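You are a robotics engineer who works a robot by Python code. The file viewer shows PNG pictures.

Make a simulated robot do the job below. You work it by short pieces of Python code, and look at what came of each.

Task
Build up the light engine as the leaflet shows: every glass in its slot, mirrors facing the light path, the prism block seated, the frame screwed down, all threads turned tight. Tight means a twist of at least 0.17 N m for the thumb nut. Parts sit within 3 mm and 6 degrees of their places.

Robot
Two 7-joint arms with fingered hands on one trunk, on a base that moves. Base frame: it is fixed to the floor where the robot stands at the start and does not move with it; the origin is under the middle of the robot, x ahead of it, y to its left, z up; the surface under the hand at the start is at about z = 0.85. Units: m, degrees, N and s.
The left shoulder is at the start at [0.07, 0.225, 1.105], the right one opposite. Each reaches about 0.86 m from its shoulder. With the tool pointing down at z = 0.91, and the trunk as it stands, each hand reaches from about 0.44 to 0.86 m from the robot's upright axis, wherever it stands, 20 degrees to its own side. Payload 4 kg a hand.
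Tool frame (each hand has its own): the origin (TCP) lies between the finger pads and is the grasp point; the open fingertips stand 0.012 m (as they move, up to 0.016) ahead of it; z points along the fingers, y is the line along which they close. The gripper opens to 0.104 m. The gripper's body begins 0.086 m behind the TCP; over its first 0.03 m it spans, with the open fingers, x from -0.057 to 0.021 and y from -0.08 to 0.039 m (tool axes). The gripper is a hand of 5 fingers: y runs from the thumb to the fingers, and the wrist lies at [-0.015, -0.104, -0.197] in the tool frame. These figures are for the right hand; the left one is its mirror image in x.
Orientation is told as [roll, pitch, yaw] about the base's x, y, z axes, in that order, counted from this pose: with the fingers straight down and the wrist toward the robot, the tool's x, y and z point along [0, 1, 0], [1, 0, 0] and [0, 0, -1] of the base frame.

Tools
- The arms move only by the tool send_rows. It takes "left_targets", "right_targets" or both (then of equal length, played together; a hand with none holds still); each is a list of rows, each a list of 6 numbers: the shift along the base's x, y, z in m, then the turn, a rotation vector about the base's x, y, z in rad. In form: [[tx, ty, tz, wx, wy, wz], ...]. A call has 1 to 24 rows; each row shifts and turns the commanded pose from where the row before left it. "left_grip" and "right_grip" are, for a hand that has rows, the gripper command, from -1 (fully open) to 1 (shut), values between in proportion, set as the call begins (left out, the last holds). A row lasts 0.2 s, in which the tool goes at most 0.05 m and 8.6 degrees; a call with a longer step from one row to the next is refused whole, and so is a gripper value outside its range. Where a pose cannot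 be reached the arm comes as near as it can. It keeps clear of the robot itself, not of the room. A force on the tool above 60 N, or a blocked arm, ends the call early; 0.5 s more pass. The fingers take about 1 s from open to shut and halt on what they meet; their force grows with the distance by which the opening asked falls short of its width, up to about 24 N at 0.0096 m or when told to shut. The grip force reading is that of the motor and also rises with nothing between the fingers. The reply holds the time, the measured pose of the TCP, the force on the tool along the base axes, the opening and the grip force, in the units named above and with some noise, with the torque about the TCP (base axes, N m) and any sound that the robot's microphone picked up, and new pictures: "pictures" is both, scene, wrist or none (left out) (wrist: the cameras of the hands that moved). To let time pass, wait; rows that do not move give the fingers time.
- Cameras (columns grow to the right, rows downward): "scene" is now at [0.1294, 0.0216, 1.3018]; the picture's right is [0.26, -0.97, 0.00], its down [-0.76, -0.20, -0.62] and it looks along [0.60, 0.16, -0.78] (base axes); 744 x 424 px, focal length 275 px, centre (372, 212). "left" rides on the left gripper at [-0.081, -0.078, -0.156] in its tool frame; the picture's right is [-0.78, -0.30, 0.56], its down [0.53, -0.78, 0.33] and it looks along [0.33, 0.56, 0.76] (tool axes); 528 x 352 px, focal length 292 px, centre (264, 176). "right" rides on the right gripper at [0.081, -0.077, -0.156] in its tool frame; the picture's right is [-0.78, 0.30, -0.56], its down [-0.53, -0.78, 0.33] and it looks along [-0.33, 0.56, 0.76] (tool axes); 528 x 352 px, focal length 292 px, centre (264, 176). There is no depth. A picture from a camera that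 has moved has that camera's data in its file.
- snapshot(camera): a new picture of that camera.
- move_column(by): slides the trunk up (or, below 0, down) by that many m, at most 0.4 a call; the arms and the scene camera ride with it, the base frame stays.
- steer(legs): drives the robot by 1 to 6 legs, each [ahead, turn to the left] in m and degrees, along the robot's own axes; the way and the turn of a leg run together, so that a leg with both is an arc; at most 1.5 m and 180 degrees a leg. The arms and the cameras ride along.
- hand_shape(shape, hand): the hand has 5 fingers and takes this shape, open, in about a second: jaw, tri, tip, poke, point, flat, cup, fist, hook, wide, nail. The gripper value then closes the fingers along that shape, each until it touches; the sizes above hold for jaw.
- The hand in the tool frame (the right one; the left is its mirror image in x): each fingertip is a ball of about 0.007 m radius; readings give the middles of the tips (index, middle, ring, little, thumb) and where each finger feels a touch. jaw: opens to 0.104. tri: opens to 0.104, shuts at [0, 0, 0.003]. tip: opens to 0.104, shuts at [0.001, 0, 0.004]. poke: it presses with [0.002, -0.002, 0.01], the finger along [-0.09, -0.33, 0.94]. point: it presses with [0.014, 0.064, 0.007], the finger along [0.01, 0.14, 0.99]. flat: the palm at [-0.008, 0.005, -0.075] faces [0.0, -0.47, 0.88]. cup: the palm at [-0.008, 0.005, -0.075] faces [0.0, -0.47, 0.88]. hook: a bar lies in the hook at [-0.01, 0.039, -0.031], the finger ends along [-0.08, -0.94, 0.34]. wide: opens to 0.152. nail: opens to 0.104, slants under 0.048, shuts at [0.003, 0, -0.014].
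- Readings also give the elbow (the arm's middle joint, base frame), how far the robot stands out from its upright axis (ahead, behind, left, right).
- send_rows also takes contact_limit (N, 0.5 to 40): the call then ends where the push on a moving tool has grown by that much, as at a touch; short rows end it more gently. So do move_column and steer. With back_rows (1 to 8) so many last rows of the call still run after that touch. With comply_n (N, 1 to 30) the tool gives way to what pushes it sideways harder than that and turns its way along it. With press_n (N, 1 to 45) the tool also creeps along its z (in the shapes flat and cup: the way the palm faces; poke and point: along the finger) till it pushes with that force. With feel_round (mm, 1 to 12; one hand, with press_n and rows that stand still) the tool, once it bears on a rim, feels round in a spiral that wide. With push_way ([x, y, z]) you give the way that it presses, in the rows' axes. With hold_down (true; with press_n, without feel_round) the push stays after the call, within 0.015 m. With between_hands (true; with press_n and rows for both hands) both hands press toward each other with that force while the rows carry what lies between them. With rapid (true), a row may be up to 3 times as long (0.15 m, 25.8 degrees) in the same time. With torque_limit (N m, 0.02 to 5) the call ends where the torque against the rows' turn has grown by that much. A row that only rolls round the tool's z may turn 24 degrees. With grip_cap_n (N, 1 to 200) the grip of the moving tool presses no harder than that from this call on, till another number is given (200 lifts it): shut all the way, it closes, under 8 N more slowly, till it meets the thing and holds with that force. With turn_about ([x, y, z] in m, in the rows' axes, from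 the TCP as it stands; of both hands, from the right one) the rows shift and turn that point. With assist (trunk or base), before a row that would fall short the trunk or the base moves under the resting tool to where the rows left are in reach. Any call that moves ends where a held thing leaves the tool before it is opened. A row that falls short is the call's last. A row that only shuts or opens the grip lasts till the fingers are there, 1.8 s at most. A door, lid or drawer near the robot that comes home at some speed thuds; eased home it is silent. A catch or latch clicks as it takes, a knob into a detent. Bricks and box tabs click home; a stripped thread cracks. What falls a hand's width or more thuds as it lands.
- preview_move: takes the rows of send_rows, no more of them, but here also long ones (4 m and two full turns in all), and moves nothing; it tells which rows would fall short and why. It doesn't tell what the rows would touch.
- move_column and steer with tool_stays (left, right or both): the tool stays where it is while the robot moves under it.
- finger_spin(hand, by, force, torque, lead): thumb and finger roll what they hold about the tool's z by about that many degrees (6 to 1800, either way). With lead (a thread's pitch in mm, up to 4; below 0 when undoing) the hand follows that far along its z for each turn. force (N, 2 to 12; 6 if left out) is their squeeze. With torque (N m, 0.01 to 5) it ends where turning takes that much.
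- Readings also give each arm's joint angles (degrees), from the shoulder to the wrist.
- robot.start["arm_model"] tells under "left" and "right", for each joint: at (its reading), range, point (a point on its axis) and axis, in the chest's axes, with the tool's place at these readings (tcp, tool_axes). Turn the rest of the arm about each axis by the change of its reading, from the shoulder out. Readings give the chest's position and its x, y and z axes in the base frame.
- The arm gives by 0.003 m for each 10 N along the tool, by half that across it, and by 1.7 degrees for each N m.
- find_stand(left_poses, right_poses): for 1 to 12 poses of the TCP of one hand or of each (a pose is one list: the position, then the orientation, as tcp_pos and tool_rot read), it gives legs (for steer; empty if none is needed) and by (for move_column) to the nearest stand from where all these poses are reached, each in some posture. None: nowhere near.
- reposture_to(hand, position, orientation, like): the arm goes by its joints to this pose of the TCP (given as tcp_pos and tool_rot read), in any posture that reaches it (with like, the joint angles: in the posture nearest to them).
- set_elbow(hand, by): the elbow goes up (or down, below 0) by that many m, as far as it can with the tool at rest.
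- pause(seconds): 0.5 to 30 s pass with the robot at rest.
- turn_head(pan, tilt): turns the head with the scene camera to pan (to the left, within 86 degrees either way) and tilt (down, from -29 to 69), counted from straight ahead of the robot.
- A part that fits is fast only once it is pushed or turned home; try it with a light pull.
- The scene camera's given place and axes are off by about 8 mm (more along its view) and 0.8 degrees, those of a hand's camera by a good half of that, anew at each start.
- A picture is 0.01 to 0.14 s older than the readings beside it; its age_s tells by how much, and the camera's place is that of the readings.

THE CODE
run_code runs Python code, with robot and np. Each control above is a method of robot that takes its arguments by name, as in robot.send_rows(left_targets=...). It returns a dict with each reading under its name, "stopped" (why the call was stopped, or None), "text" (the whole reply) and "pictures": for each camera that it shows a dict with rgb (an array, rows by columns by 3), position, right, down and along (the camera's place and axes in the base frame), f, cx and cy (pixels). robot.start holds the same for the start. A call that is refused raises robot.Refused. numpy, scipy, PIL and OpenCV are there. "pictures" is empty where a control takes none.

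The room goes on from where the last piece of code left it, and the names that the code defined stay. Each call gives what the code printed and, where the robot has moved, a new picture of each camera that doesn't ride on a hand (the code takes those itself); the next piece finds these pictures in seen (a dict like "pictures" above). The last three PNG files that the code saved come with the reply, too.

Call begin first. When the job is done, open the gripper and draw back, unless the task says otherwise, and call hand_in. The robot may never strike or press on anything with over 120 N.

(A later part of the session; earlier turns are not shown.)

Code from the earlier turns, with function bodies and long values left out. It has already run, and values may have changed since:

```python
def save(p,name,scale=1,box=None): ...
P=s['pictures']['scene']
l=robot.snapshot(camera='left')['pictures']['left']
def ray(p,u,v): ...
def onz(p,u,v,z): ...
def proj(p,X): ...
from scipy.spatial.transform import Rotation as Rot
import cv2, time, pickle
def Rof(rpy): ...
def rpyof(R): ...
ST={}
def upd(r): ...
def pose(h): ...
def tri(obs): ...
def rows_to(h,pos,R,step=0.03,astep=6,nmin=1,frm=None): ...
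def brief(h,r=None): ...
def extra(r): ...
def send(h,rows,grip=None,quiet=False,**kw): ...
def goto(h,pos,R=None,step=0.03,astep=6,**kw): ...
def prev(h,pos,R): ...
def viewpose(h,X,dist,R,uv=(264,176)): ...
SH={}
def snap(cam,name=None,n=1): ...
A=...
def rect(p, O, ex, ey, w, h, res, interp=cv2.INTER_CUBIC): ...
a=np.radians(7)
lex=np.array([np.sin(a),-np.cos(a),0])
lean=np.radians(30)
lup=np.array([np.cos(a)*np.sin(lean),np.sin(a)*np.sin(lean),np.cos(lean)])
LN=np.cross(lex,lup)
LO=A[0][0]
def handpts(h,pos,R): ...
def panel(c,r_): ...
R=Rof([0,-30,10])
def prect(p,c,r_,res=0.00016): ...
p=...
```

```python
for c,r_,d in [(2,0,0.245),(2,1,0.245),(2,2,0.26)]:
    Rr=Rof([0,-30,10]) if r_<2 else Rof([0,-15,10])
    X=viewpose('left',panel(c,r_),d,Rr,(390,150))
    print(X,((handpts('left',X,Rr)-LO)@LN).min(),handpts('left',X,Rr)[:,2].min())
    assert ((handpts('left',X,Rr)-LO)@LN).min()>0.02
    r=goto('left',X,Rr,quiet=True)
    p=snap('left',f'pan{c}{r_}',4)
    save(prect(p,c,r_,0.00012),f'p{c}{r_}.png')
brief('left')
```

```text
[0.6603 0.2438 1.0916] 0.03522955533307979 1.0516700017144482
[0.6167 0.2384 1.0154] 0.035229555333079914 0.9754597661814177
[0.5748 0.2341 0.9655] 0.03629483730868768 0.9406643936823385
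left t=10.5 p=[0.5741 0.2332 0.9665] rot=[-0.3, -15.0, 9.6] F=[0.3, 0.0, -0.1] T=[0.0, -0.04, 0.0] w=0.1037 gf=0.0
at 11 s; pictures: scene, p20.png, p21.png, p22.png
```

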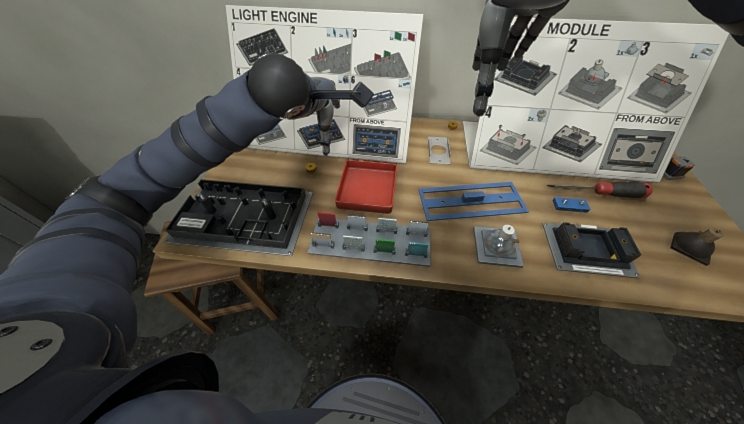

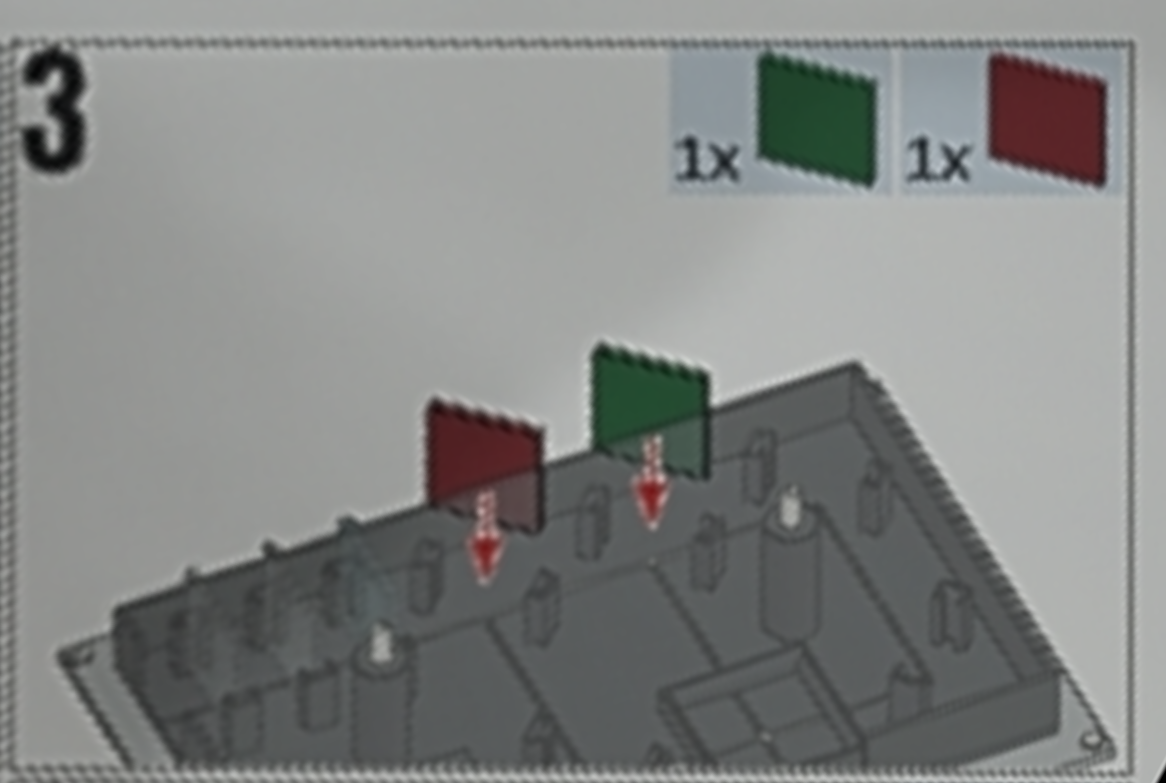

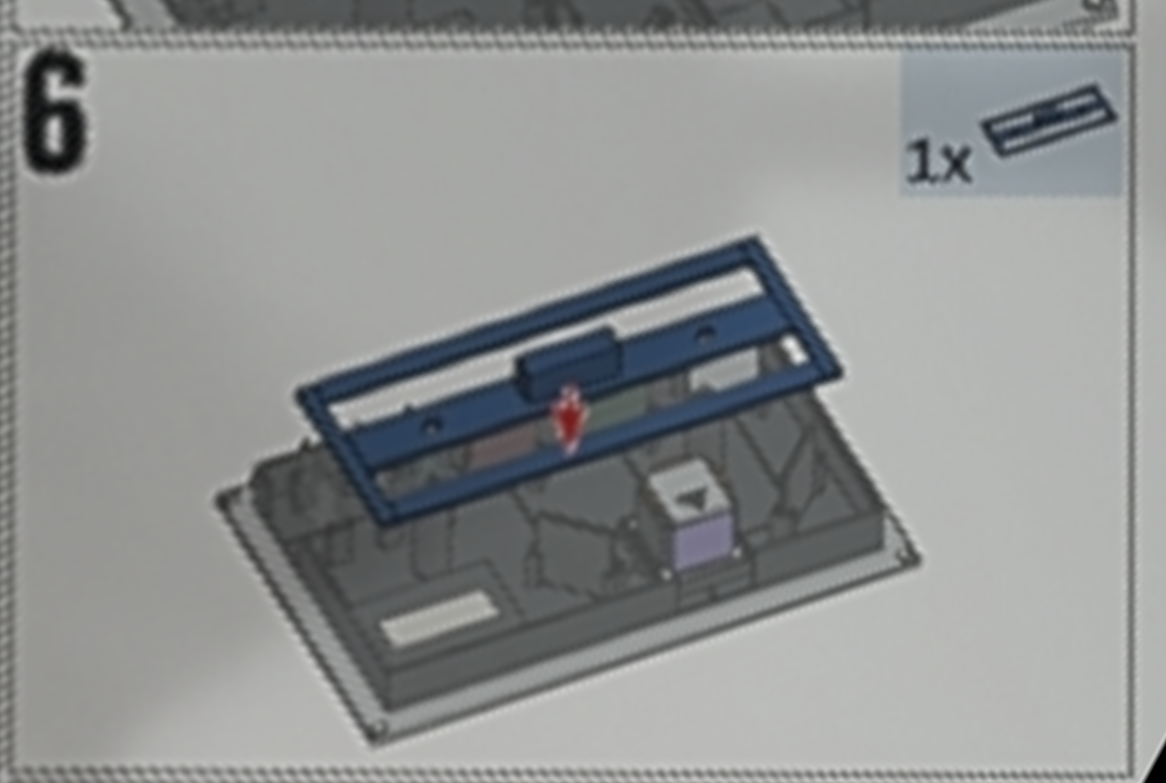

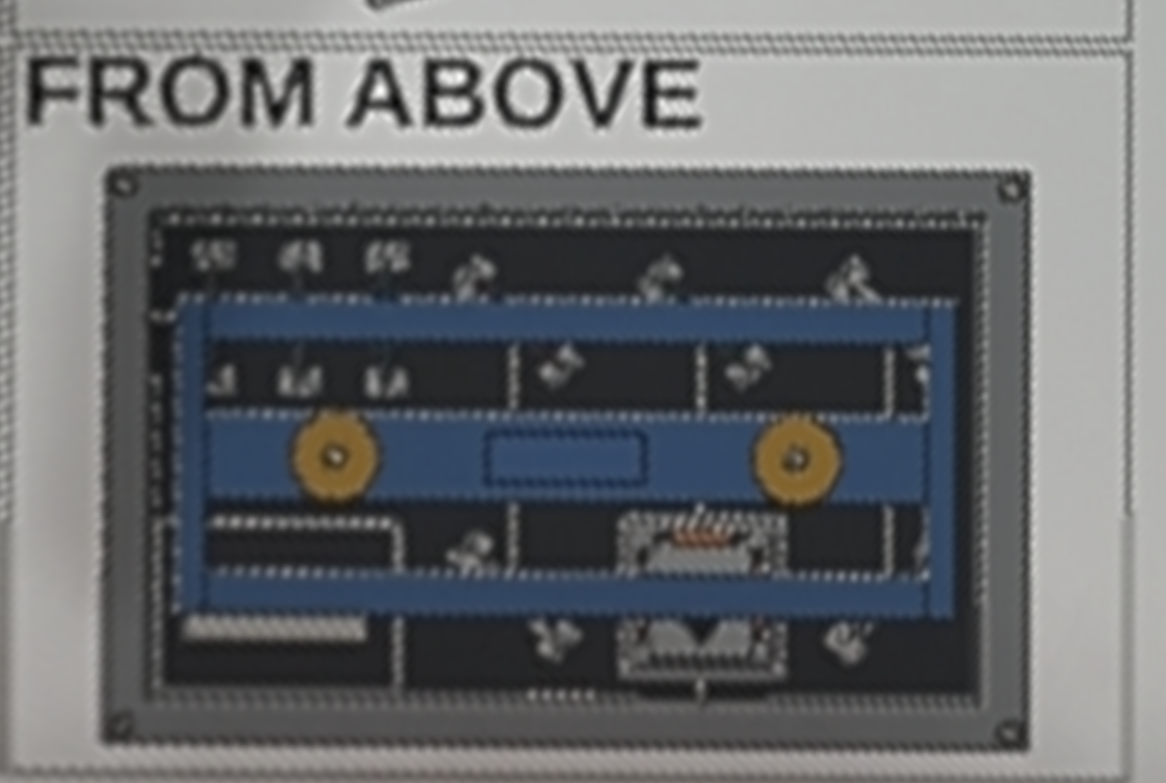

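```python
r=goto('left',[0.50,0.28,1.06],[0,0,0])
AM=robot.start['arm_model']
def fk(h,q,full=False):
    m=AM[h]; R=np.eye(3); t=np.zeros(3); pts=[]; axs=[]
    for i in range(7):
        p=np.array(m['point'][i]); a=np.array(m['axis'][i]); a=a/np.linalg.norm(a)
        pts.append(R@p+t); axs.append(R@a)
        Ri=Rot.from_rotvec(a*np.radians(q[i]-m['at'][i])).as_matrix()
        t=R@(p-Ri@p)+t; R=R@Ri
    pos=R@np.array(m['tcp'])+t; Rt=R@np.array(m['tool_axes']).T
    return (pos,Rt,np.array(pts),np.array(axs)) if full else (pos,Rt)
pos,Rt=fk('left',ST['left_joint angles']); print(pos+ST['chest position'],rpyof(Rt),ST['left_joint angles'],ST['chest position'])
def ik(h,pos,R,q0,it=60):
    q=np.array(q0,float); rg=np.array(AM[h]['range']); mid=rg.mean(1); half=(rg[:,1]-rg[:,0])/2
    for k in range(it):
        p,Rt,pts,axs=fk(h,q,True)
        e=np.r_[pos-p,0.3*Rot.from_matrix(R@Rt.T).as_rotvec()]
        J=np.r_[np.cross(axs,p-pts).T,0.3*axs.T]
        Jp=J.T@np.linalg.inv(J@J.T+1e-4*np.eye(6))
        g=-0.15*((q-mid)/half)**5 if k<it-8 else np.zeros(7)
        dq=Jp@e+(np.eye(7)-Jp@J)@g
        dq*=min(1,0.3/max(1e-9,np.abs(dq).max()))
        q=np.clip(q+np.degrees(dq),rg[:,0],rg[:,1])
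    return q,np.linalg.norm(e),(half-np.abs(q-mid)).min()
for back,up in [(0.05,0.15),(0.12,0.1),(0.05,0.25),(0.12,0.2)]:
    ch=np.array([-back,0,1.1045+up]); print('stand',back,up)
    for nm,X in dict(rack=[0.43,0.1,0.89],hous=[0.39,0.33,0.89]).items():
        out=[]
        for sg in(1,-1):
            q=ST['left_joint angles']
            for y in range(9,9+sg*200,sg*22):
                q,e,mg=ik('left',np.array(X)-ch,Rof([0,0,y]),q,30)
                out.append((y,int(mg) if e<0.002 else -1))
        print(nm,sorted(set(out)))
```

```text
| left joints allow a turn about the tool's z of: [190.0, -140.0]
left t=12.0 p=[0.5013 0.2809 1.0591] rot=[0.1, 0.0, 0.2] F=[0.9, -0.3, 0.6] T=[0.02, -0.01, -0.02] w=0.1037 gf=0.1
[0.5    0.2816 1.0592] [-0.0321  0.0056  0.382 ] [73.5, 57.6, -38.5, 117.6, 68.0, -103.9, 45.3] [0.0001, 0.0003, 1.1046]
stand 0.05 0.15
rack [(-189, 12), (-167, 17), (-145, 25), (-123, 35), (-101, 49), (-79, 43), (-57, 34), (-35, 28), (-13, 26), (9, 23), (31, 7), (53, 0), (75, 3), (97, -1), (119, -1), (141, -1), (163, -1), (185, -1), (207, -1)]
hous [(-189, 12), (-167, 13), (-145, 17), (-123, 24), (-101, 36), (-79, 46), (-57, 38), (-35, 29), (-13, 22), (9, 18), (31, 17), (53, 14), (75, 2), (97, 0), (119, -1), (141, -1), (163, -1), (185, -1), (207, -1)]
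stand 0.12 0.1
rack [(-189, 3), (-167, 8), (-145, 16), (-123, 27), (-101, 40), (-79, 53), (-57, 46), (-35, 39), (-13, 35), (9, 25), (31, 13), (53, 7), (75, 7), (97, 9), (119, -1), (141, -1), (163, -1), (185, -1), (207, -1)]
hous [(-189, 6), (-167, 7), (-145, 10), (-123, 17), (-101, 27), (-79, 41), (-57, 48), (-35, 38), (-13, 31), (9, 27), (31, 26), (53, 14), (75, 5), (97, 4), (119, 6), (141, -1), (163, -1), (185, -1), (207, -1)]
stand 0.05 0.25
rack [(-189, 16), (-167, 20), (-145, 28), (-123, 40), (-101, 56), (-79, 55), (-57, 46), (-35, 41), (-13, 38), (9, 35), (31, 20), (53, 8), (75, 4), (97, 1), (119, -1), (141, -1), (163, -1), (185, -1), (207, -1)]
hous [(-189, 12), (-167, 19), (-145, 22), (-123, 30), (-101, 43), (-79, 55), (-57, 50), (-35, 42), (-13, 35), (9, 31), (31, 31), (53, 25), (75, 10), (97, -1), (119, 0), (141, 5), (163, 0), (185, 1), (207, 6)]
stand 0.12 0.2
rack [(-189, 6), (-167, 11), (-145, 20), (-123, 31), (-101, 45), (-79, 56), (-57, 55), (-35, 48), (-13, 45), (9, 35), (31, 20), (53, 8), (75, -1), (97, -1), (119, -1), (141, -1), (163, -1), (185, -1), (207, -1)]
hous [(-189, 4), (-167, 12), (-145, 15), (-123, 22), (-101, 33), (-79, 49), (-57, 57), (-35, 48), (-13, 40), (9, 36), (31, 36), (53, 22), (75, 8), (97, -1), (119, -1), (141, 0), (163, -1), (185, -1), (207, -1)]
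at 12 s; pictures: scene
```

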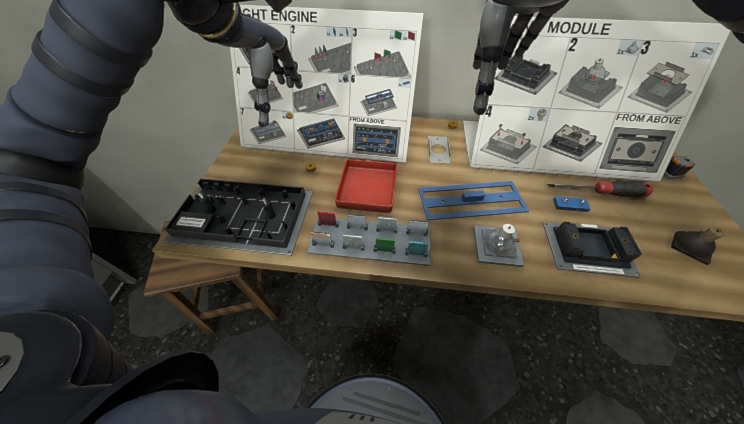

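```python
r=upd(robot.move_column(by=0.24,tool_stays='left')); extra(r); brief('left',r)
r=upd(robot.steer(legs=[[-0.05,0]])); extra(r); brief('left',r)
r=upd(robot.hand_shape(shape='tip',hand='left')); extra(r); print(ST['left_fingertips'])
r=upd(robot.turn_head(pan=15,tilt=58)); 
print(ST['robot x, y, heading'],ST['chest position'],ST['left_joint angles'])
r=goto('left',[0.44,0.40,1.0],[0,0,9],grip=0.7)
print(ST['left_fingertips'])
p=snap('left','h1',4); save(p,'a.png',2.5)
```

```text
left t=16.1 p=[0.5005 0.2818 1.0572] rot=[0.0, -0.1, 0.4] F=[-0.1, 0.1, 1.1] T=[0.01, -0.04, 0.0] w=0.1037 gf=0.0
left t=17.5 p=[0.4468 0.2811 1.0609] rot=[0.4, -0.3, 0.4] F=[0.0, 0.0, 1.2] T=[0.01, -0.06, -0.02] w=0.1037 gf=0.1
[[-0.0004, 0.0578, 0.0018], [0.009, -0.0026, -0.0455], [0.0261, -0.0074, -0.0498], [0.037, -0.0092, -0.0545], [-0.0002, -0.058, 0.0024]]
[-0.0441, 0.0015, 0.1] [-0.0493, 0.0007, 1.3442] [41.1, 64.9, -50.0, 122.2, 41.8, -71.6, 53.3]
   | left joints allow a turn about the tool's z of: [200.0, -130.0]
left t=21.5 p=[0.442  0.3981 1.0008] rot=[0.0, -0.1, 9.2] F=[0.5, 0.1, -1.1] T=[-0.01, 0.02, 0.0] w=0.0208 gf=0.0
[[0.0, 0.0165, 0.0045], [0.0087, -0.0047, -0.0466], [0.0248, -0.0081, -0.055], [0.0358, -0.0088, -0.0616], [-0.0001, -0.021, 0.0033]]
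at 21 s; pictures: scene, a.png
```

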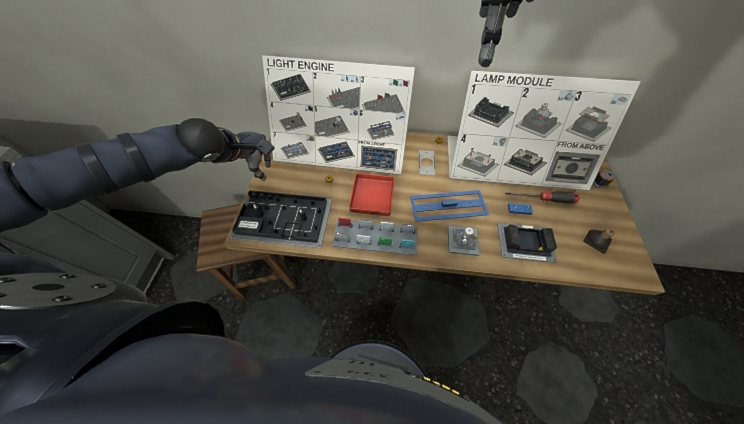

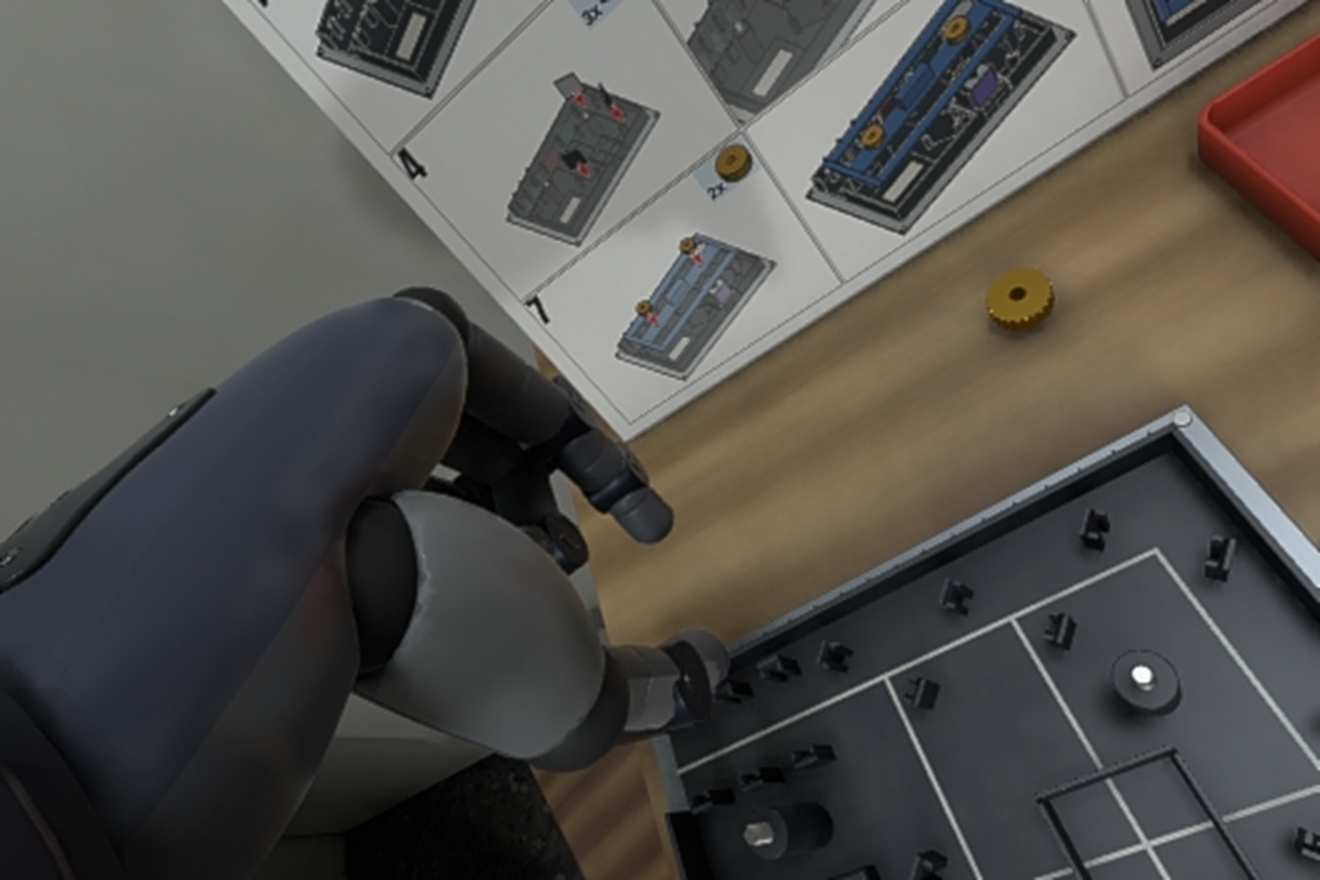

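```python
ps=[robot.snapshot(camera='left')['pictures']['left'] for i in range(6)]
print(np.array([q['position'] for q in ps])); print(np.array([q['along'] for q in ps]))
def settle(h,n=4):
    Ps=[];Rs=[]
    for i in range(n):
        r=upd(robot.send_rows(**{h+'_targets':[[0]*6]})); a,b=pose(h); Ps.append(a); Rs.append(b)
    Pm=np.mean(Ps,0); Rm=Rot.from_matrix(np.array(Rs)).mean().as_matrix()
    ST[h+'_tcp_pos']=list(Pm); ST[h+'_tool_rot']=list(rpyof(Rm))
    return Pm,Rm,np.std(Ps,0)
print(settle('left',8))
HC=np.array([0.40,0.37,0.865])
for i,y in enumerate([9,-36,-81]):
    R=Rof([0,0,y]); X=viewpose('left',HC,0.30,R,(390,170)); print(X)
    goto('left',X,R,quiet=True); settle('left')
    p=snap('left',f'H{y}',4); save(p,f'h{i}.png',2.5)
```

```text
[[0.3772 0.3071 1.1585]
 [0.3772 0.3071 1.1585]
 [0.3772 0.3071 1.1585]
 [0.3772 0.3071 1.1585]
 [0.3772 0.3071 1.1585]
 [0.3772 0.3071 1.1585]]
[[ 0.4968  0.4182 -0.7605]
 [ 0.4968  0.4182 -0.7605]
 [ 0.4968  0.4182 -0.7605]
 [ 0.4968  0.4182 -0.7605]
 [ 0.4968  0.4182 -0.7605]
 [ 0.4968  0.4182 -0.7605]]
(array([0.442 , 0.3978, 1.0005]), array([[-0.1582,  0.9874,  0.0014],
       [ 0.9874,  0.1582,  0.002 ],
       [ 0.0017,  0.0017, -1.    ]]), array([0., 0., 0.]))
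[0.3423 0.4477 0.9827]
[0.4142 0.4658 0.9827]
[0.4777 0.4277 0.9827]
at 34 s; pictures: scene, h0.png, h1.png, h2.png
```

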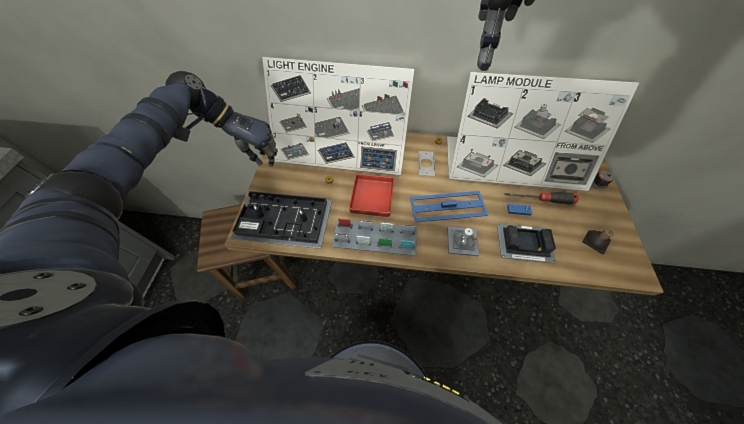

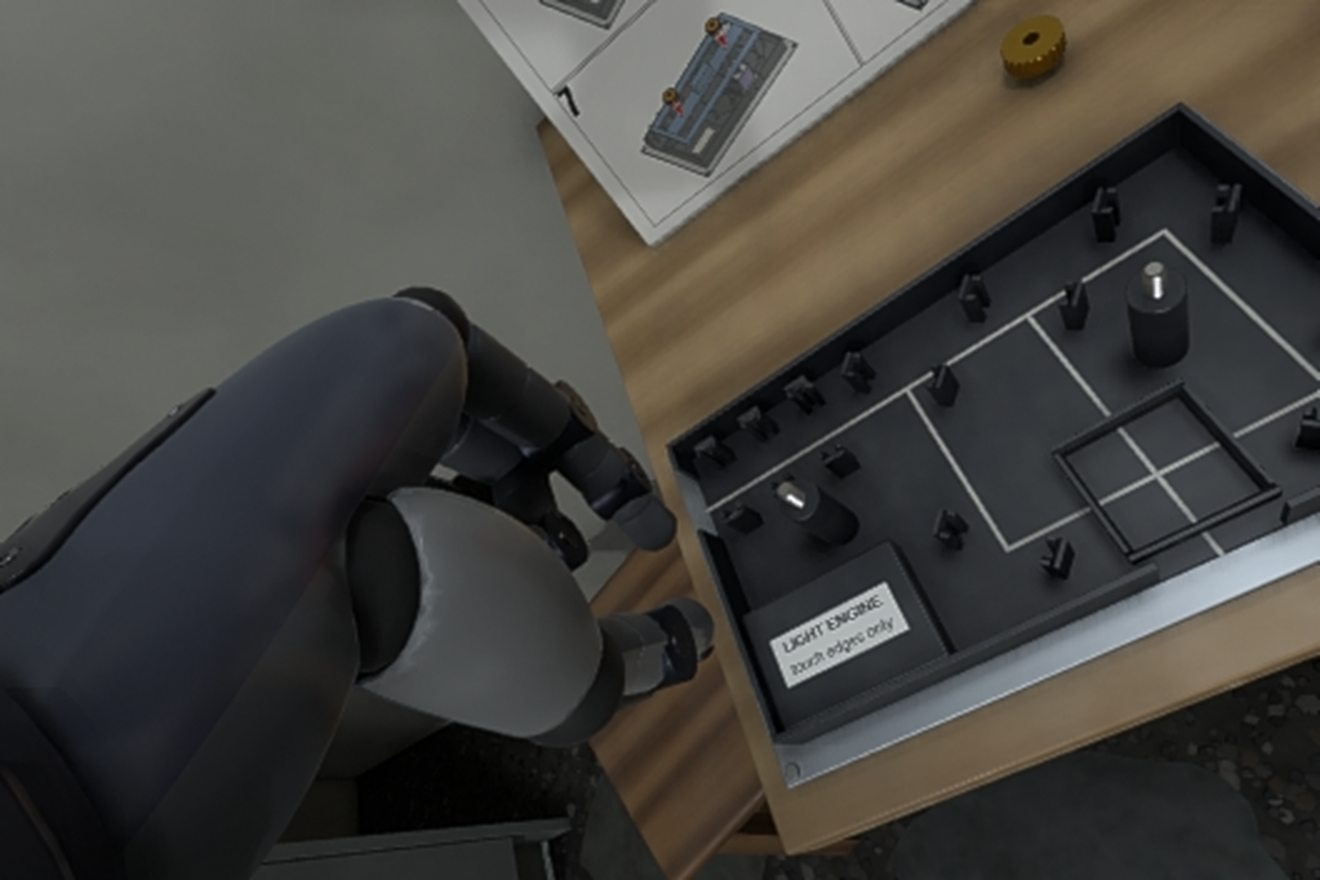

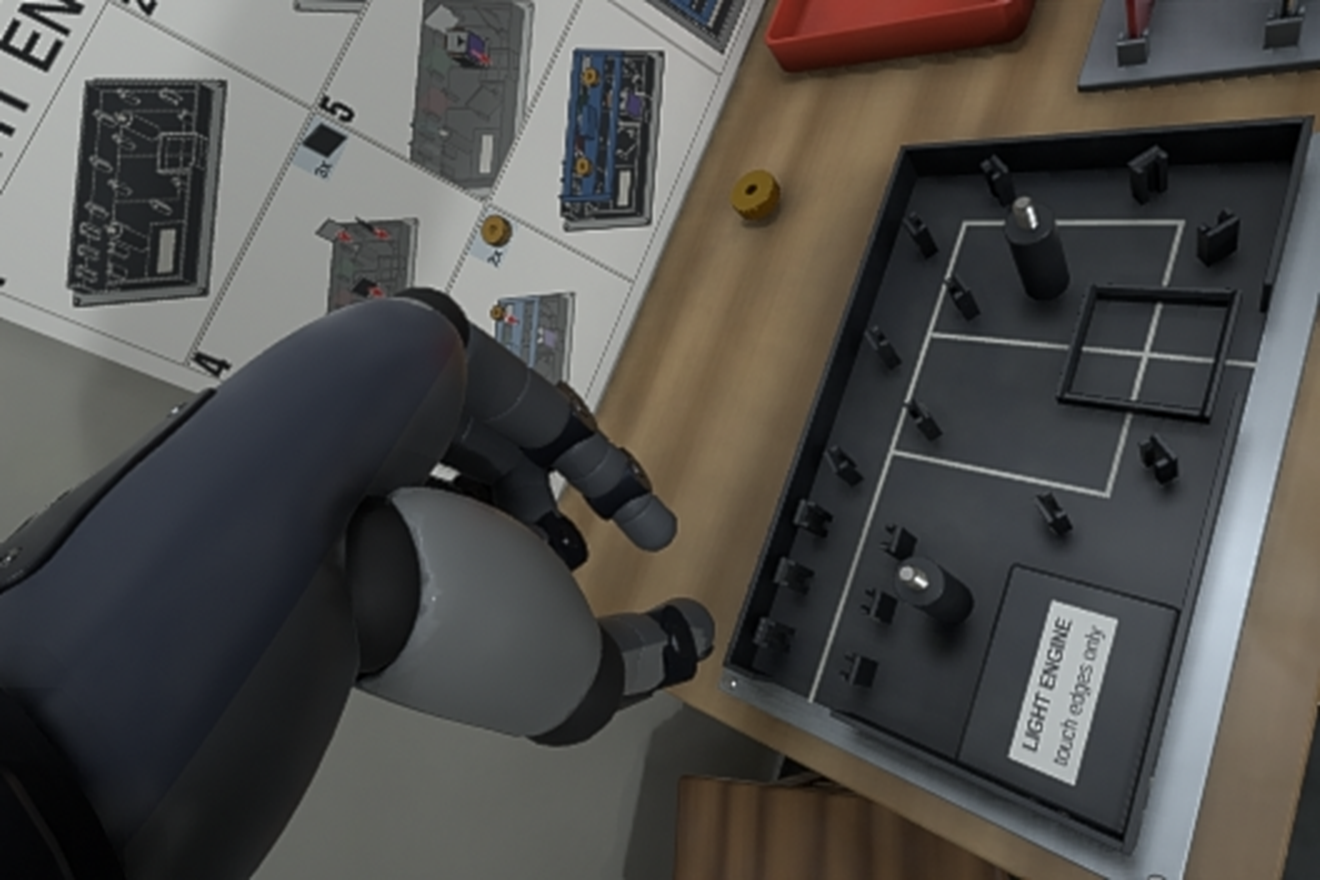

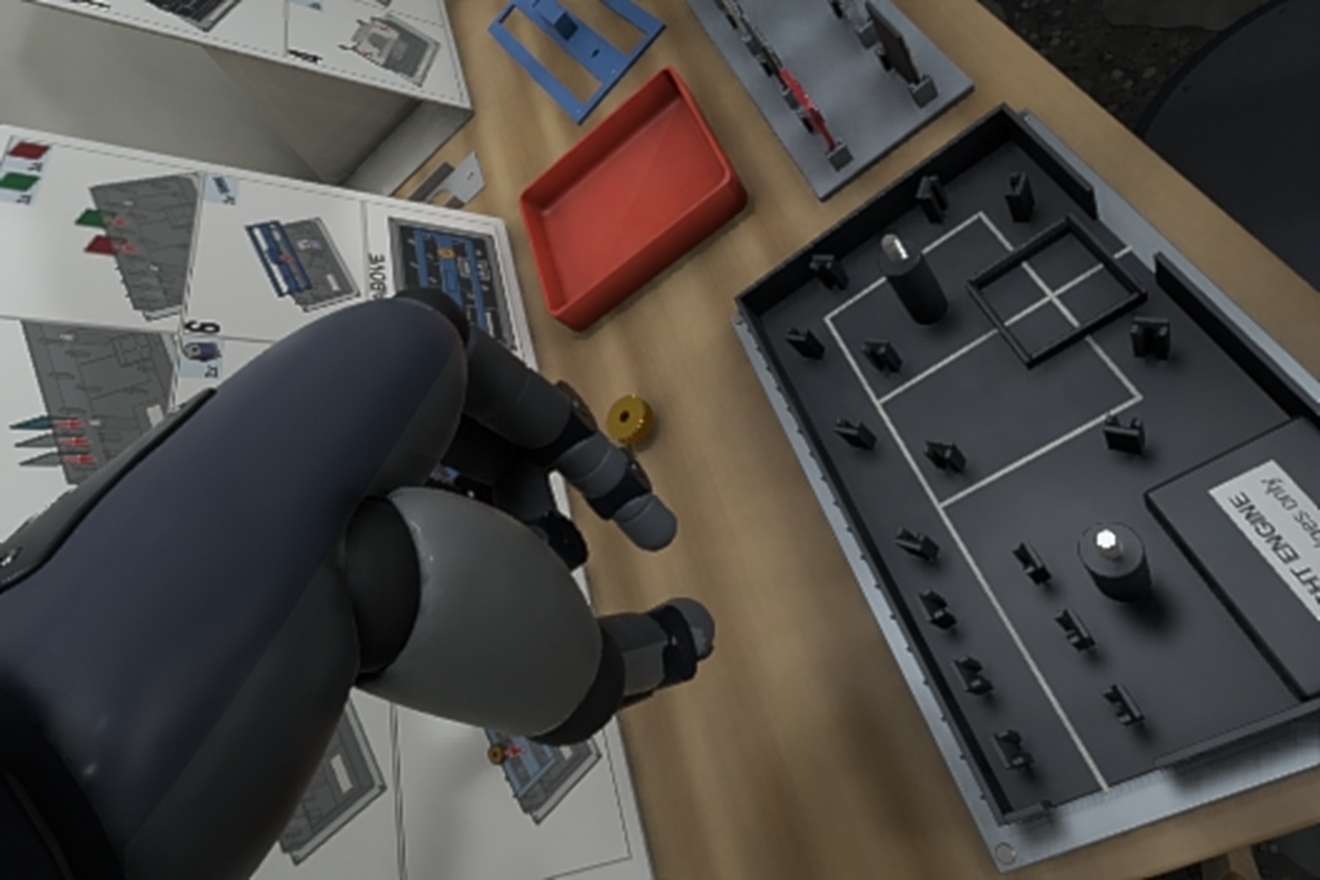

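```python
CMD={}
CMD['left']=pose('left'); CMD['right']=pose('right')
LOG=[]
def send(h,rows,grip=None,quiet=False,**kw):
    r=None
    for i in range(0,len(rows),24):
        a={h+'_targets':rows[i:i+24]}
        if grip is not None: a[h+'_grip']=grip
        r=upd(robot.send_rows(**a,**kw))
        p,R=CMD[h]
        for w in rows[i:i+24]:
            p=p+np.array(w[:3]); R=Rot.from_rotvec(w[3:]).as_matrix()@R
        CMD[h]=(p,R)
        pm,Rm=pose(h)
        if r['stopped'] or kw.get('press_n') or kw.get('comply_n') or np.linalg.norm(pm-p)>0.006: 
            if not(r['stopped'] or kw.get('press_n') or kw.get('comply_n')): print('   ! off the commanded pose by',pm-p)
            CMD[h]=(pm,Rm)
        else: LOG.append((h,p,R,pm,Rm))
        if not quiet or r['stopped']: extra(r)
        if r['stopped']: break
    if not quiet or r['stopped']: brief(h,r)
    return r
def goto(h,pos,R=None,step=0.03,astep=6,**kw):
    if R is None: R=CMD[h][1]
    R=np.array(R)
    if R.shape==(3,): R=Rof(R)
    return send(h,rows_to(h,pos,R,step,astep,frm=CMD[h]),**kw)
def snap(cam,name=None,n=3):
    ps=[robot.snapshot(camera=cam)['pictures'][cam] for i in range(n)]
    p=dict(ps[-1])
    if n>1:
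        p['rgb']=np.mean([q['rgb'].astype(float) for q in ps],0).round().astype(np.uint8)
    if cam!='scene': p['tcp'],p['R']=pose(cam); p['cmd']=CMD[cam]; p['tips']=np.array(ST[cam+'_fingertips'])
    p['cam']=cam
    if name: SH[name]=p
    return p
def hold(h,n=2,**kw): return send(h,[[0.]*6]*n,quiet=True,**kw)
for i,y in enumerate([-126,-171]):
    R=Rof([0,0,y]); X=viewpose('left',HC,0.30,R,(390,170)); print(X)
    goto('left',X,R,quiet=True); hold('left')
    p=snap('left',f'H{y}',4); save(p,f'h{i}.png',2.5); print(ST['left_joint angles'])
for h,p,R,pm,Rm in LOG: print((pm-p)*1000,np.degrees(Rot.from_matrix(Rm@R.T).as_rotvec()))
```

```text
[0.4958 0.3558 0.9827]
[58.7, 36.6, -49.6, 42.9, 88.6, -106.5, -123.8]
[0.4577 0.2923 0.9827]
[69.5, 36.7, -82.5, 61.4, 98.6, -108.6, -144.9]
[ 1.5272  1.959  -2.4558] [ 0.2429 -0.1761  0.1   ]
[ 1.6272  2.159  -2.2558] [ 0.2654 -0.3156  0.1997]
[-0.2097  3.2335 -1.4558] [ 0.0308 -0.1976 -0.3   ]
[-0.2097  3.3335 -1.5558] [-0.0831 -0.1144 -0.0001]
at 39 s; pictures: scene, h0.png, h1.png
```

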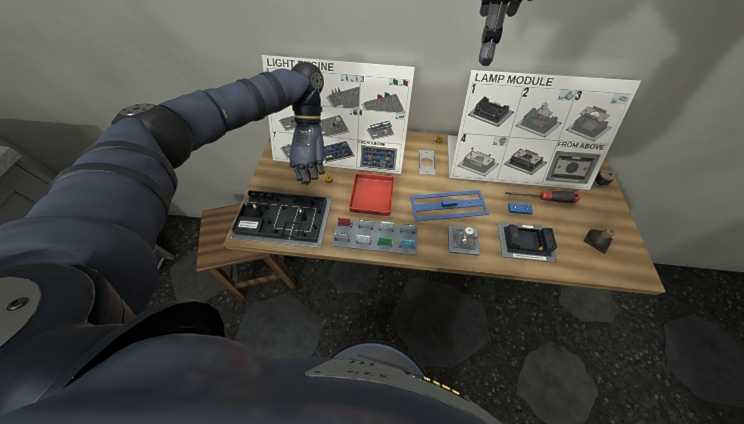

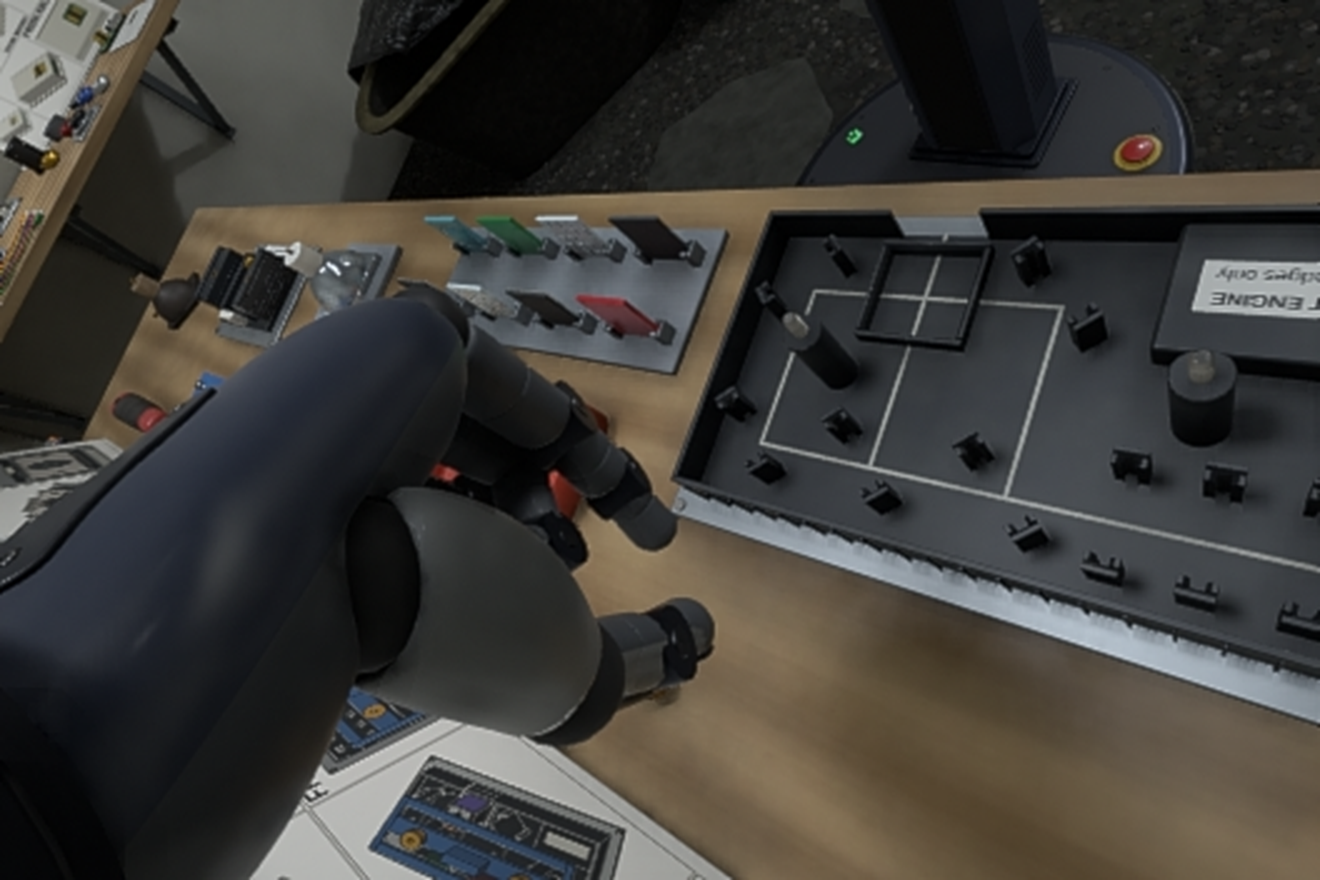

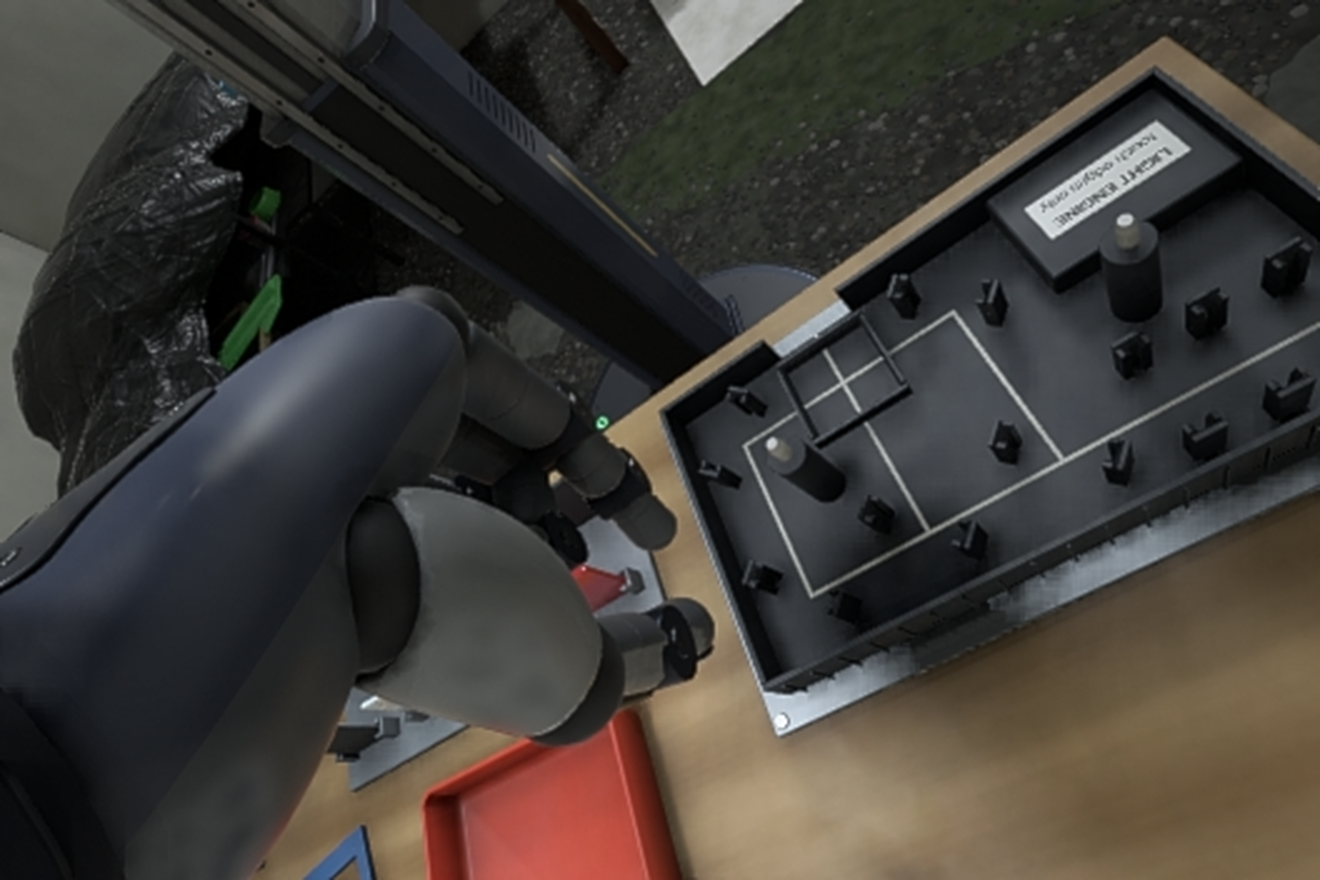

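```python
from scipy.optimize import least_squares
from scipy.ndimage import map_coordinates
OBS={'H9':dict(A=(908,389),B=(1030,315),C=(1165,232),E=(1155,473),F=(1009,549)),
'H-36':dict(A=(893,453),B=(931,335),C=(964,223),D=(1183,222),E=(1146,355),F=(1108,494)),
'H-81':dict(A=(941,505),B=(878,402),C=(827,318),D=(980,213),E=(1051,296),F=(1140,398)),
'H-126':dict(A=(1005,497),B=(872,467),C=(763,443),D=(812,292),E=(925,299),F=(1062,307)),
'H-171':dict(A=(1063,460),B=(929,531),C=(812,595),D=(745,444),E=(843,382),F=(955,313)),
'h1':dict(A=(887,678),B=(1013,619),C=(1157,550),E=(1147,845))}
for k in 'ABCDEF':
    X,res=tri([(SH[n],o[k][0]/2.5,o[k][1]/2.5) for n,o in OBS.items() if k in o]); print(k,X,np.abs(res).max())
def camM(p): return np.array([p['right'],p['down'],p['along']]).T
def orth(M):
    U,S,Vt=np.linalg.svd(M); return U@Vt
# nominal hand-eye
for n in OBS:
    p=SH[n]; print(n,p['R'].T@(p['position']-p['tcp']),Rot.from_matrix(orth(p['R'].T@camM(p))).as_rotvec())
```

```text
A [0.425  0.3923 0.8627] 2.0
B [0.4324 0.3409 0.8627] 2.1
C [0.4404 0.2898 0.8629] 1.4
D [0.3653 0.2792 0.8636] 1.8
E [0.3582 0.3304 0.8637] 2.2
F [0.3507 0.3816 0.8631] 1.9
H9 [-0.0815 -0.0771 -0.1565] [-0.6731 -0.6734 -2.506 ]
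H-36 [-0.0801 -0.0811 -0.157 ] [-0.6752 -0.6727 -2.5063]
H-81 [-0.0791 -0.0796 -0.1572] [-0.6753 -0.6673 -2.5067]
H-126 [-0.081  -0.0775 -0.1584] [-0.6731 -0.6734 -2.5063]
H-171 [-0.0808 -0.0776 -0.1582] [-0.6711 -0.6723 -2.5068]
h1 [-0.0795 -0.0782 -0.1578] [-0.6731 -0.6713 -2.5053]
at 39 s; pictures: none, as the robot has not moved
```

```python
def corr(p,c):
    M=orth(camM(p)); q=dict(p)
    q['position']=np.array(p['position'])+M@c[:3]
    M2=M@Rot.from_rotvec(c[3:6]).as_matrix()
    q['right'],q['down'],q['along']=M2.T
    return q
def wcorr(p,d,about):
    # small world-frame shift and turn of the camera about a point
    Rm=Rot.from_rotvec(d[3:6]).as_matrix(); q=dict(p)
    q['position']=Rm@(np.array(p['position'])-about)+about+d[:3]
    for k in('right','down','along'): q[k]=Rm@p[k]
    return q
def hpts(x):
    # housing frame: origin at E (prism cross), u forward, v left
    x0,y0,z0,a,d1,d2,dep=x[:7]
    u=np.array([np.cos(a),np.sin(a),0]); v=np.array([-np.sin(a),np.cos(a),0]); O=np.array([x0,y0,z0])
    return dict(E=O,F=O+d1*v,D=O-d2*v,B=O+dep*u,A=O+dep*u+d1*v,C=O+dep*u-d2*v)
def res1(x):
    H=hpts(x); c=x[7:13]; out=[]
    for n,o in OBS.items():
        q=corr(SH[n],c)
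        for k,uv in o.items(): out+=list(proj(q,H[k])-np.array(uv)/2.5)
    return np.r_[out,c[:3]/0.005*0.5,c[3:]/0.01*0.5]
s=least_squares(res1,np.r_[0.358,0.33,0.863,np.radians(8.5),0.052,0.052,0.075,np.zeros(6)],x_scale=0.001)
print(s.x,np.degrees(s.x[3]),np.std(s.fun)); print(s.fun[:-6].reshape(-1,2).round(1).T)
X1=s.x.copy()
```

```text
[ 0.3582  0.3308  0.8649  0.1387  0.0516  0.0518  0.0751 -0.0038  0.0017  0.0008  0.0078  0.0102  0.0005] 7.947711692127258 0.9021612772315136
[[-0.7 -1.3 -0.4  0.6 -0.6 -0.8 -0.9  0.3 -1.6 -1.  -1.   0.3  0.7  0.6  0.7  1.   0.6  1.3  0.1 -0.1  1.8  1.1  1.   0.1  0.2 -0.4 -0.4  0.1 -0.6 -0.4 -0.2
  -0.   0.4]
 [ 1.3  1.6  1.5  1.9  1.3 -2.3 -1.6 -1.  -0.9 -1.7 -1.7 -0.8 -0.7 -1.1 -0.5 -0.8 -1.4  0.5  0.4  0.2  0.2  0.5  1.   0.7  0.8  0.4  1.1  0.8  0.4 -0.2 -0.1
   0.5 -0.3]]
at 39 s; pictures: none, as the robot has not moved
```

```python
def gray(p): return p['rgb'].astype(float).mean(2)
def samp(g,uv): return map_coordinates(g,[uv[...,1]-0.5,uv[...,0]-0.5],order=1,mode='nearest')
def segs(x):
    H=hpts(x); v=(H['F']-H['E']); v/=np.linalg.norm(v); u=H['B']-H['E']; u/=np.linalg.norm(u)
    return [(H['C'],H['A']+0.095*v),(H['A'],H['F']),(H['B'],H['E']-0.018*u),(H['C'],H['D']),(H['D'],H['F'])]
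def findlines(p,x,rad=4,step=0.002):
    g=gray(p); out=[]
    for i,(a,b) in enumerate(segs(x)):
        L=np.linalg.norm(b-a); ts=np.arange(0.004,L-0.003,step)/L
        ua,ub=proj(p,a),proj(p,b); d=(ub-ua)/np.linalg.norm(ub-ua); n=np.array([-d[1],d[0]])
        for t in ts:
            X=a+t*(b-a)
            if (X-p['position'])@p['along']<0.03: continue
            c=proj(p,X)
            if not(8<c[0]<p['rgb'].shape[1]-8 and 8<c[1]<p['rgb'].shape[0]-8): continue
            s_=np.arange(-rad-4,rad+4.01,0.25)
            pr=np.mean([samp(g,c+d*k+s_[:,None]*n) for k in(-1,0,1)],0)
            j=16+np.argmax(pr[16:-16])
            lo,hi=pr[j-14],pr[j+14]; 
            if pr[j]-max(lo,hi)<35 or abs(lo-hi)>0.2*(pr[j]-max(lo,hi)) or max(lo,hi)>110: continue
            w=np.clip(pr[j-12:j+13]-(max(lo,hi)+0.2*(pr[j]-max(lo,hi))),0,None)
            off=(w*s_[j-12:j+13]).sum()/w.sum()
            out.append((i,*(c+off*n)))
    return np.array(out)
def lineres(q,x,pts):
    S=segs(x); r=np.zeros(len(pts)); M=np.array([q['right'],q['down'],q['along']])
    rays=np.c_[(pts[:,1]-q['cx'])/q['f'],(pts[:,2]-q['cy'])/q['f'],np.ones(len(pts))]
    for i,(a,b) in enumerate(S):
        m=pts[:,0]==i
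        nn=np.cross(M@(a-q['position']),M@(b-q['position'])); nn/=np.linalg.norm(nn[:2])
        r[m]=rays[m]@nn*q['f']
    return r
names=list(OBS)
LP={n:findlines(corr(SH[n],X1[7:13]),X1) for n in names}
print({n:len(LP[n]) for n in names})
def res2(x):
    out=[]
    for j,n in enumerate(names):
        d=x[13+6*j:19+6*j]
        q=wcorr(corr(SH[n],x[7:13]),d,SH[n]['tcp'])
        out+=[lineres(q,x,LP[n])/0.3,d[:3]/0.001,d[3:]/np.radians(0.15)]
    return np.concatenate(out+[x[7:10]/0.004,x[10:13]/0.01])
s=least_squares(res2,np.r_[X1,np.zeros(6*len(names))],x_scale=0.001,loss='soft_l1')
X2=s.x; print(X2[:13],np.degrees(X2[3]))
for j,n in enumerate(names):
    d=X2[13+6*j:19+6*j]; q=wcorr(corr(SH[n],X2[7:13]),d,SH[n]['tcp']); r_=lineres(q,X2,LP[n])
    print(n,d[:3]*1000,np.degrees(d[3:]),np.median(np.abs(r_)),np.abs(r_).max())
```

```text
{'H9': 227, 'H-36': 225, 'H-81': 226, 'H-126': 218, 'H-171': 216, 'h1': 212}
[ 0.3581  0.3305  0.8634  0.1411  0.0519  0.0519  0.0758 -0.      0.0002  0.      0.0018 -0.0009  0.0027] 8.085166974540938
H9 [-1.3494  0.8086  0.6822] [-0.0024  0.0252  0.0551] 0.015376809589211903 0.09606822637504717
H-36 [ 1.1613 -1.1852  0.1898] [-0.0125 -0.0375 -0.0458] 0.014398113426552171 0.07597540551340126
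H-81 [-0.8096 -0.7497 -0.2646] [-0.0429  0.0382 -0.048 ] 0.01621444391526278 0.09855676842188793
H-126 [ 0.0973  0.9192 -0.372 ] [ 0.039  -0.0657  0.0236] 0.01721670655903089 0.08265141011778797
H-171 [ 0.5145 -0.1817  0.1028] [-0.0485 -0.0232 -0.038 ] 0.017823681235676934 0.18415317441042475
h1 [ 0.1215  0.2444 -0.2558] [-0.0342 -0.0481  0.0413] 0.01790985166767248 0.06493232748014471
at 39 s; pictures: none, as the robot has not moved
```

```python
HX=X2[:7].copy(); MC={'left':X2[7:13].copy(),'right':np.zeros(6)}
HO=HX[:3].copy(); HA=HX[3]
U=np.array([np.cos(HA),np.sin(HA),0]); V=np.array([-np.sin(HA),np.cos(HA),0]); Z=np.array([0,0,1.])
HM=np.array([U,V,Z]).T
def W(u,v,z=0): return HO+u*U+v*V+z*Z
def toH(X): return (np.array(X)-HO)@HM
def track(p,verbose=False):
    q0=corr(p,MC[p['cam']]); about=p['tcp']; d=np.zeros(6); q=q0
    for it,rad in enumerate((4,2)):
        pts=findlines(q,HX,rad)
        if len(pts)<15:
            print('track: too few line points',len(pts)); q0['ok']=False; return q0
        f=lambda d: np.r_[lineres(wcorr(q0,d,about),HX,pts)/0.1,d[:3]/0.0012,d[3:]/np.radians(0.15)]
        s=least_squares(f,d,x_scale=0.001,loss='cauchy' if it else 'soft_l1'); d=s.x; q=wcorr(q0,d,about)
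    r_=lineres(q,HX,pts)
    q['ok']=True; q['d']=d; q['n']=np.bincount(pts[:,0].astype(int),minlength=5); q['med']=np.median(np.abs(r_))
    if verbose: print('track',q['n'],'d',d[:3]*1000,np.degrees(d[3:]),'med',round(q['med'],3))
    return q
TR={n:track(SH[n],True) for n in names}
def top(p,z,u0,u1,v0,v1,res):
    # picture up = +u, picture right = -v
    return rect(p,W(u1,v1,z),-V,-U,v1-v0,u1-u0,res)
def gam(im,g=0.55,gain=1.0): return (255*np.clip(im/255.*gain,0,1)**g).astype(np.uint8)
for k,o in dict(studR=[('H9',1154,270),('H-36',1021,204),('H-81',889,240),('H-171',773,442)],studL=[('H9',784,488),('H-36',908,573),('H-81',1106,535),('H-126',1201,359),('H-171',1125,221)],
   wallBR=[('H9',1181,103),('H-36',902,147),('H-81',736,298),('H-126',673,479)],plateBR=[('h1',1185,405),('H-171',780,738)]).items():
    X,res=tri([(TR[n],a/2.5,b/2.5) for n,a,b in o]); print(k,toH(X),np.abs(res).max())
rowsI=[]
for z in (0.012,0.015,0.018,0.021):
    rowsI.append(gam(np.median([top(TR[n],z,0.045,0.105,-0.08,0.15,0.0002) for n in names],0)))
save(np.vstack(rowsI),'a.png')
```

```text
track [86 35 38 30 38] d [-1.3484  0.781   0.7401] [0.0086 0.0372 0.0627] med 0.017
track [85 35 39 25 39] d [ 1.1625 -1.1912  0.1821] [-0.012  -0.0409 -0.0478] med 0.015
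track [92 31 38 26 39] d [-0.7591 -0.7443 -0.3495] [-0.0584  0.0583 -0.0524] med 0.016
track [88 33 37 25 37] d [ 0.0598  0.9149 -0.2991] [ 0.0482 -0.0894  0.0257] med 0.014
track [74 35 41 35 33] d [ 0.5149 -0.1095  0.1177] [-0.0798 -0.0228 -0.0302] med 0.017
track [92 31 34 30 25] d [-0.2879  0.3762 -0.2063] [-0.09   -0.2196  0.0302] med 0.013
studR [ 0.0378 -0.0255  0.0529] 0.7
studL [0.0379 0.1014 0.0528] 1.2
wallBR [ 0.1047 -0.0768  0.0196] 0.5
plateBR [ 0.1176 -0.0891 -0.006 ] 0.0
at 39 s; pictures: a.png
```

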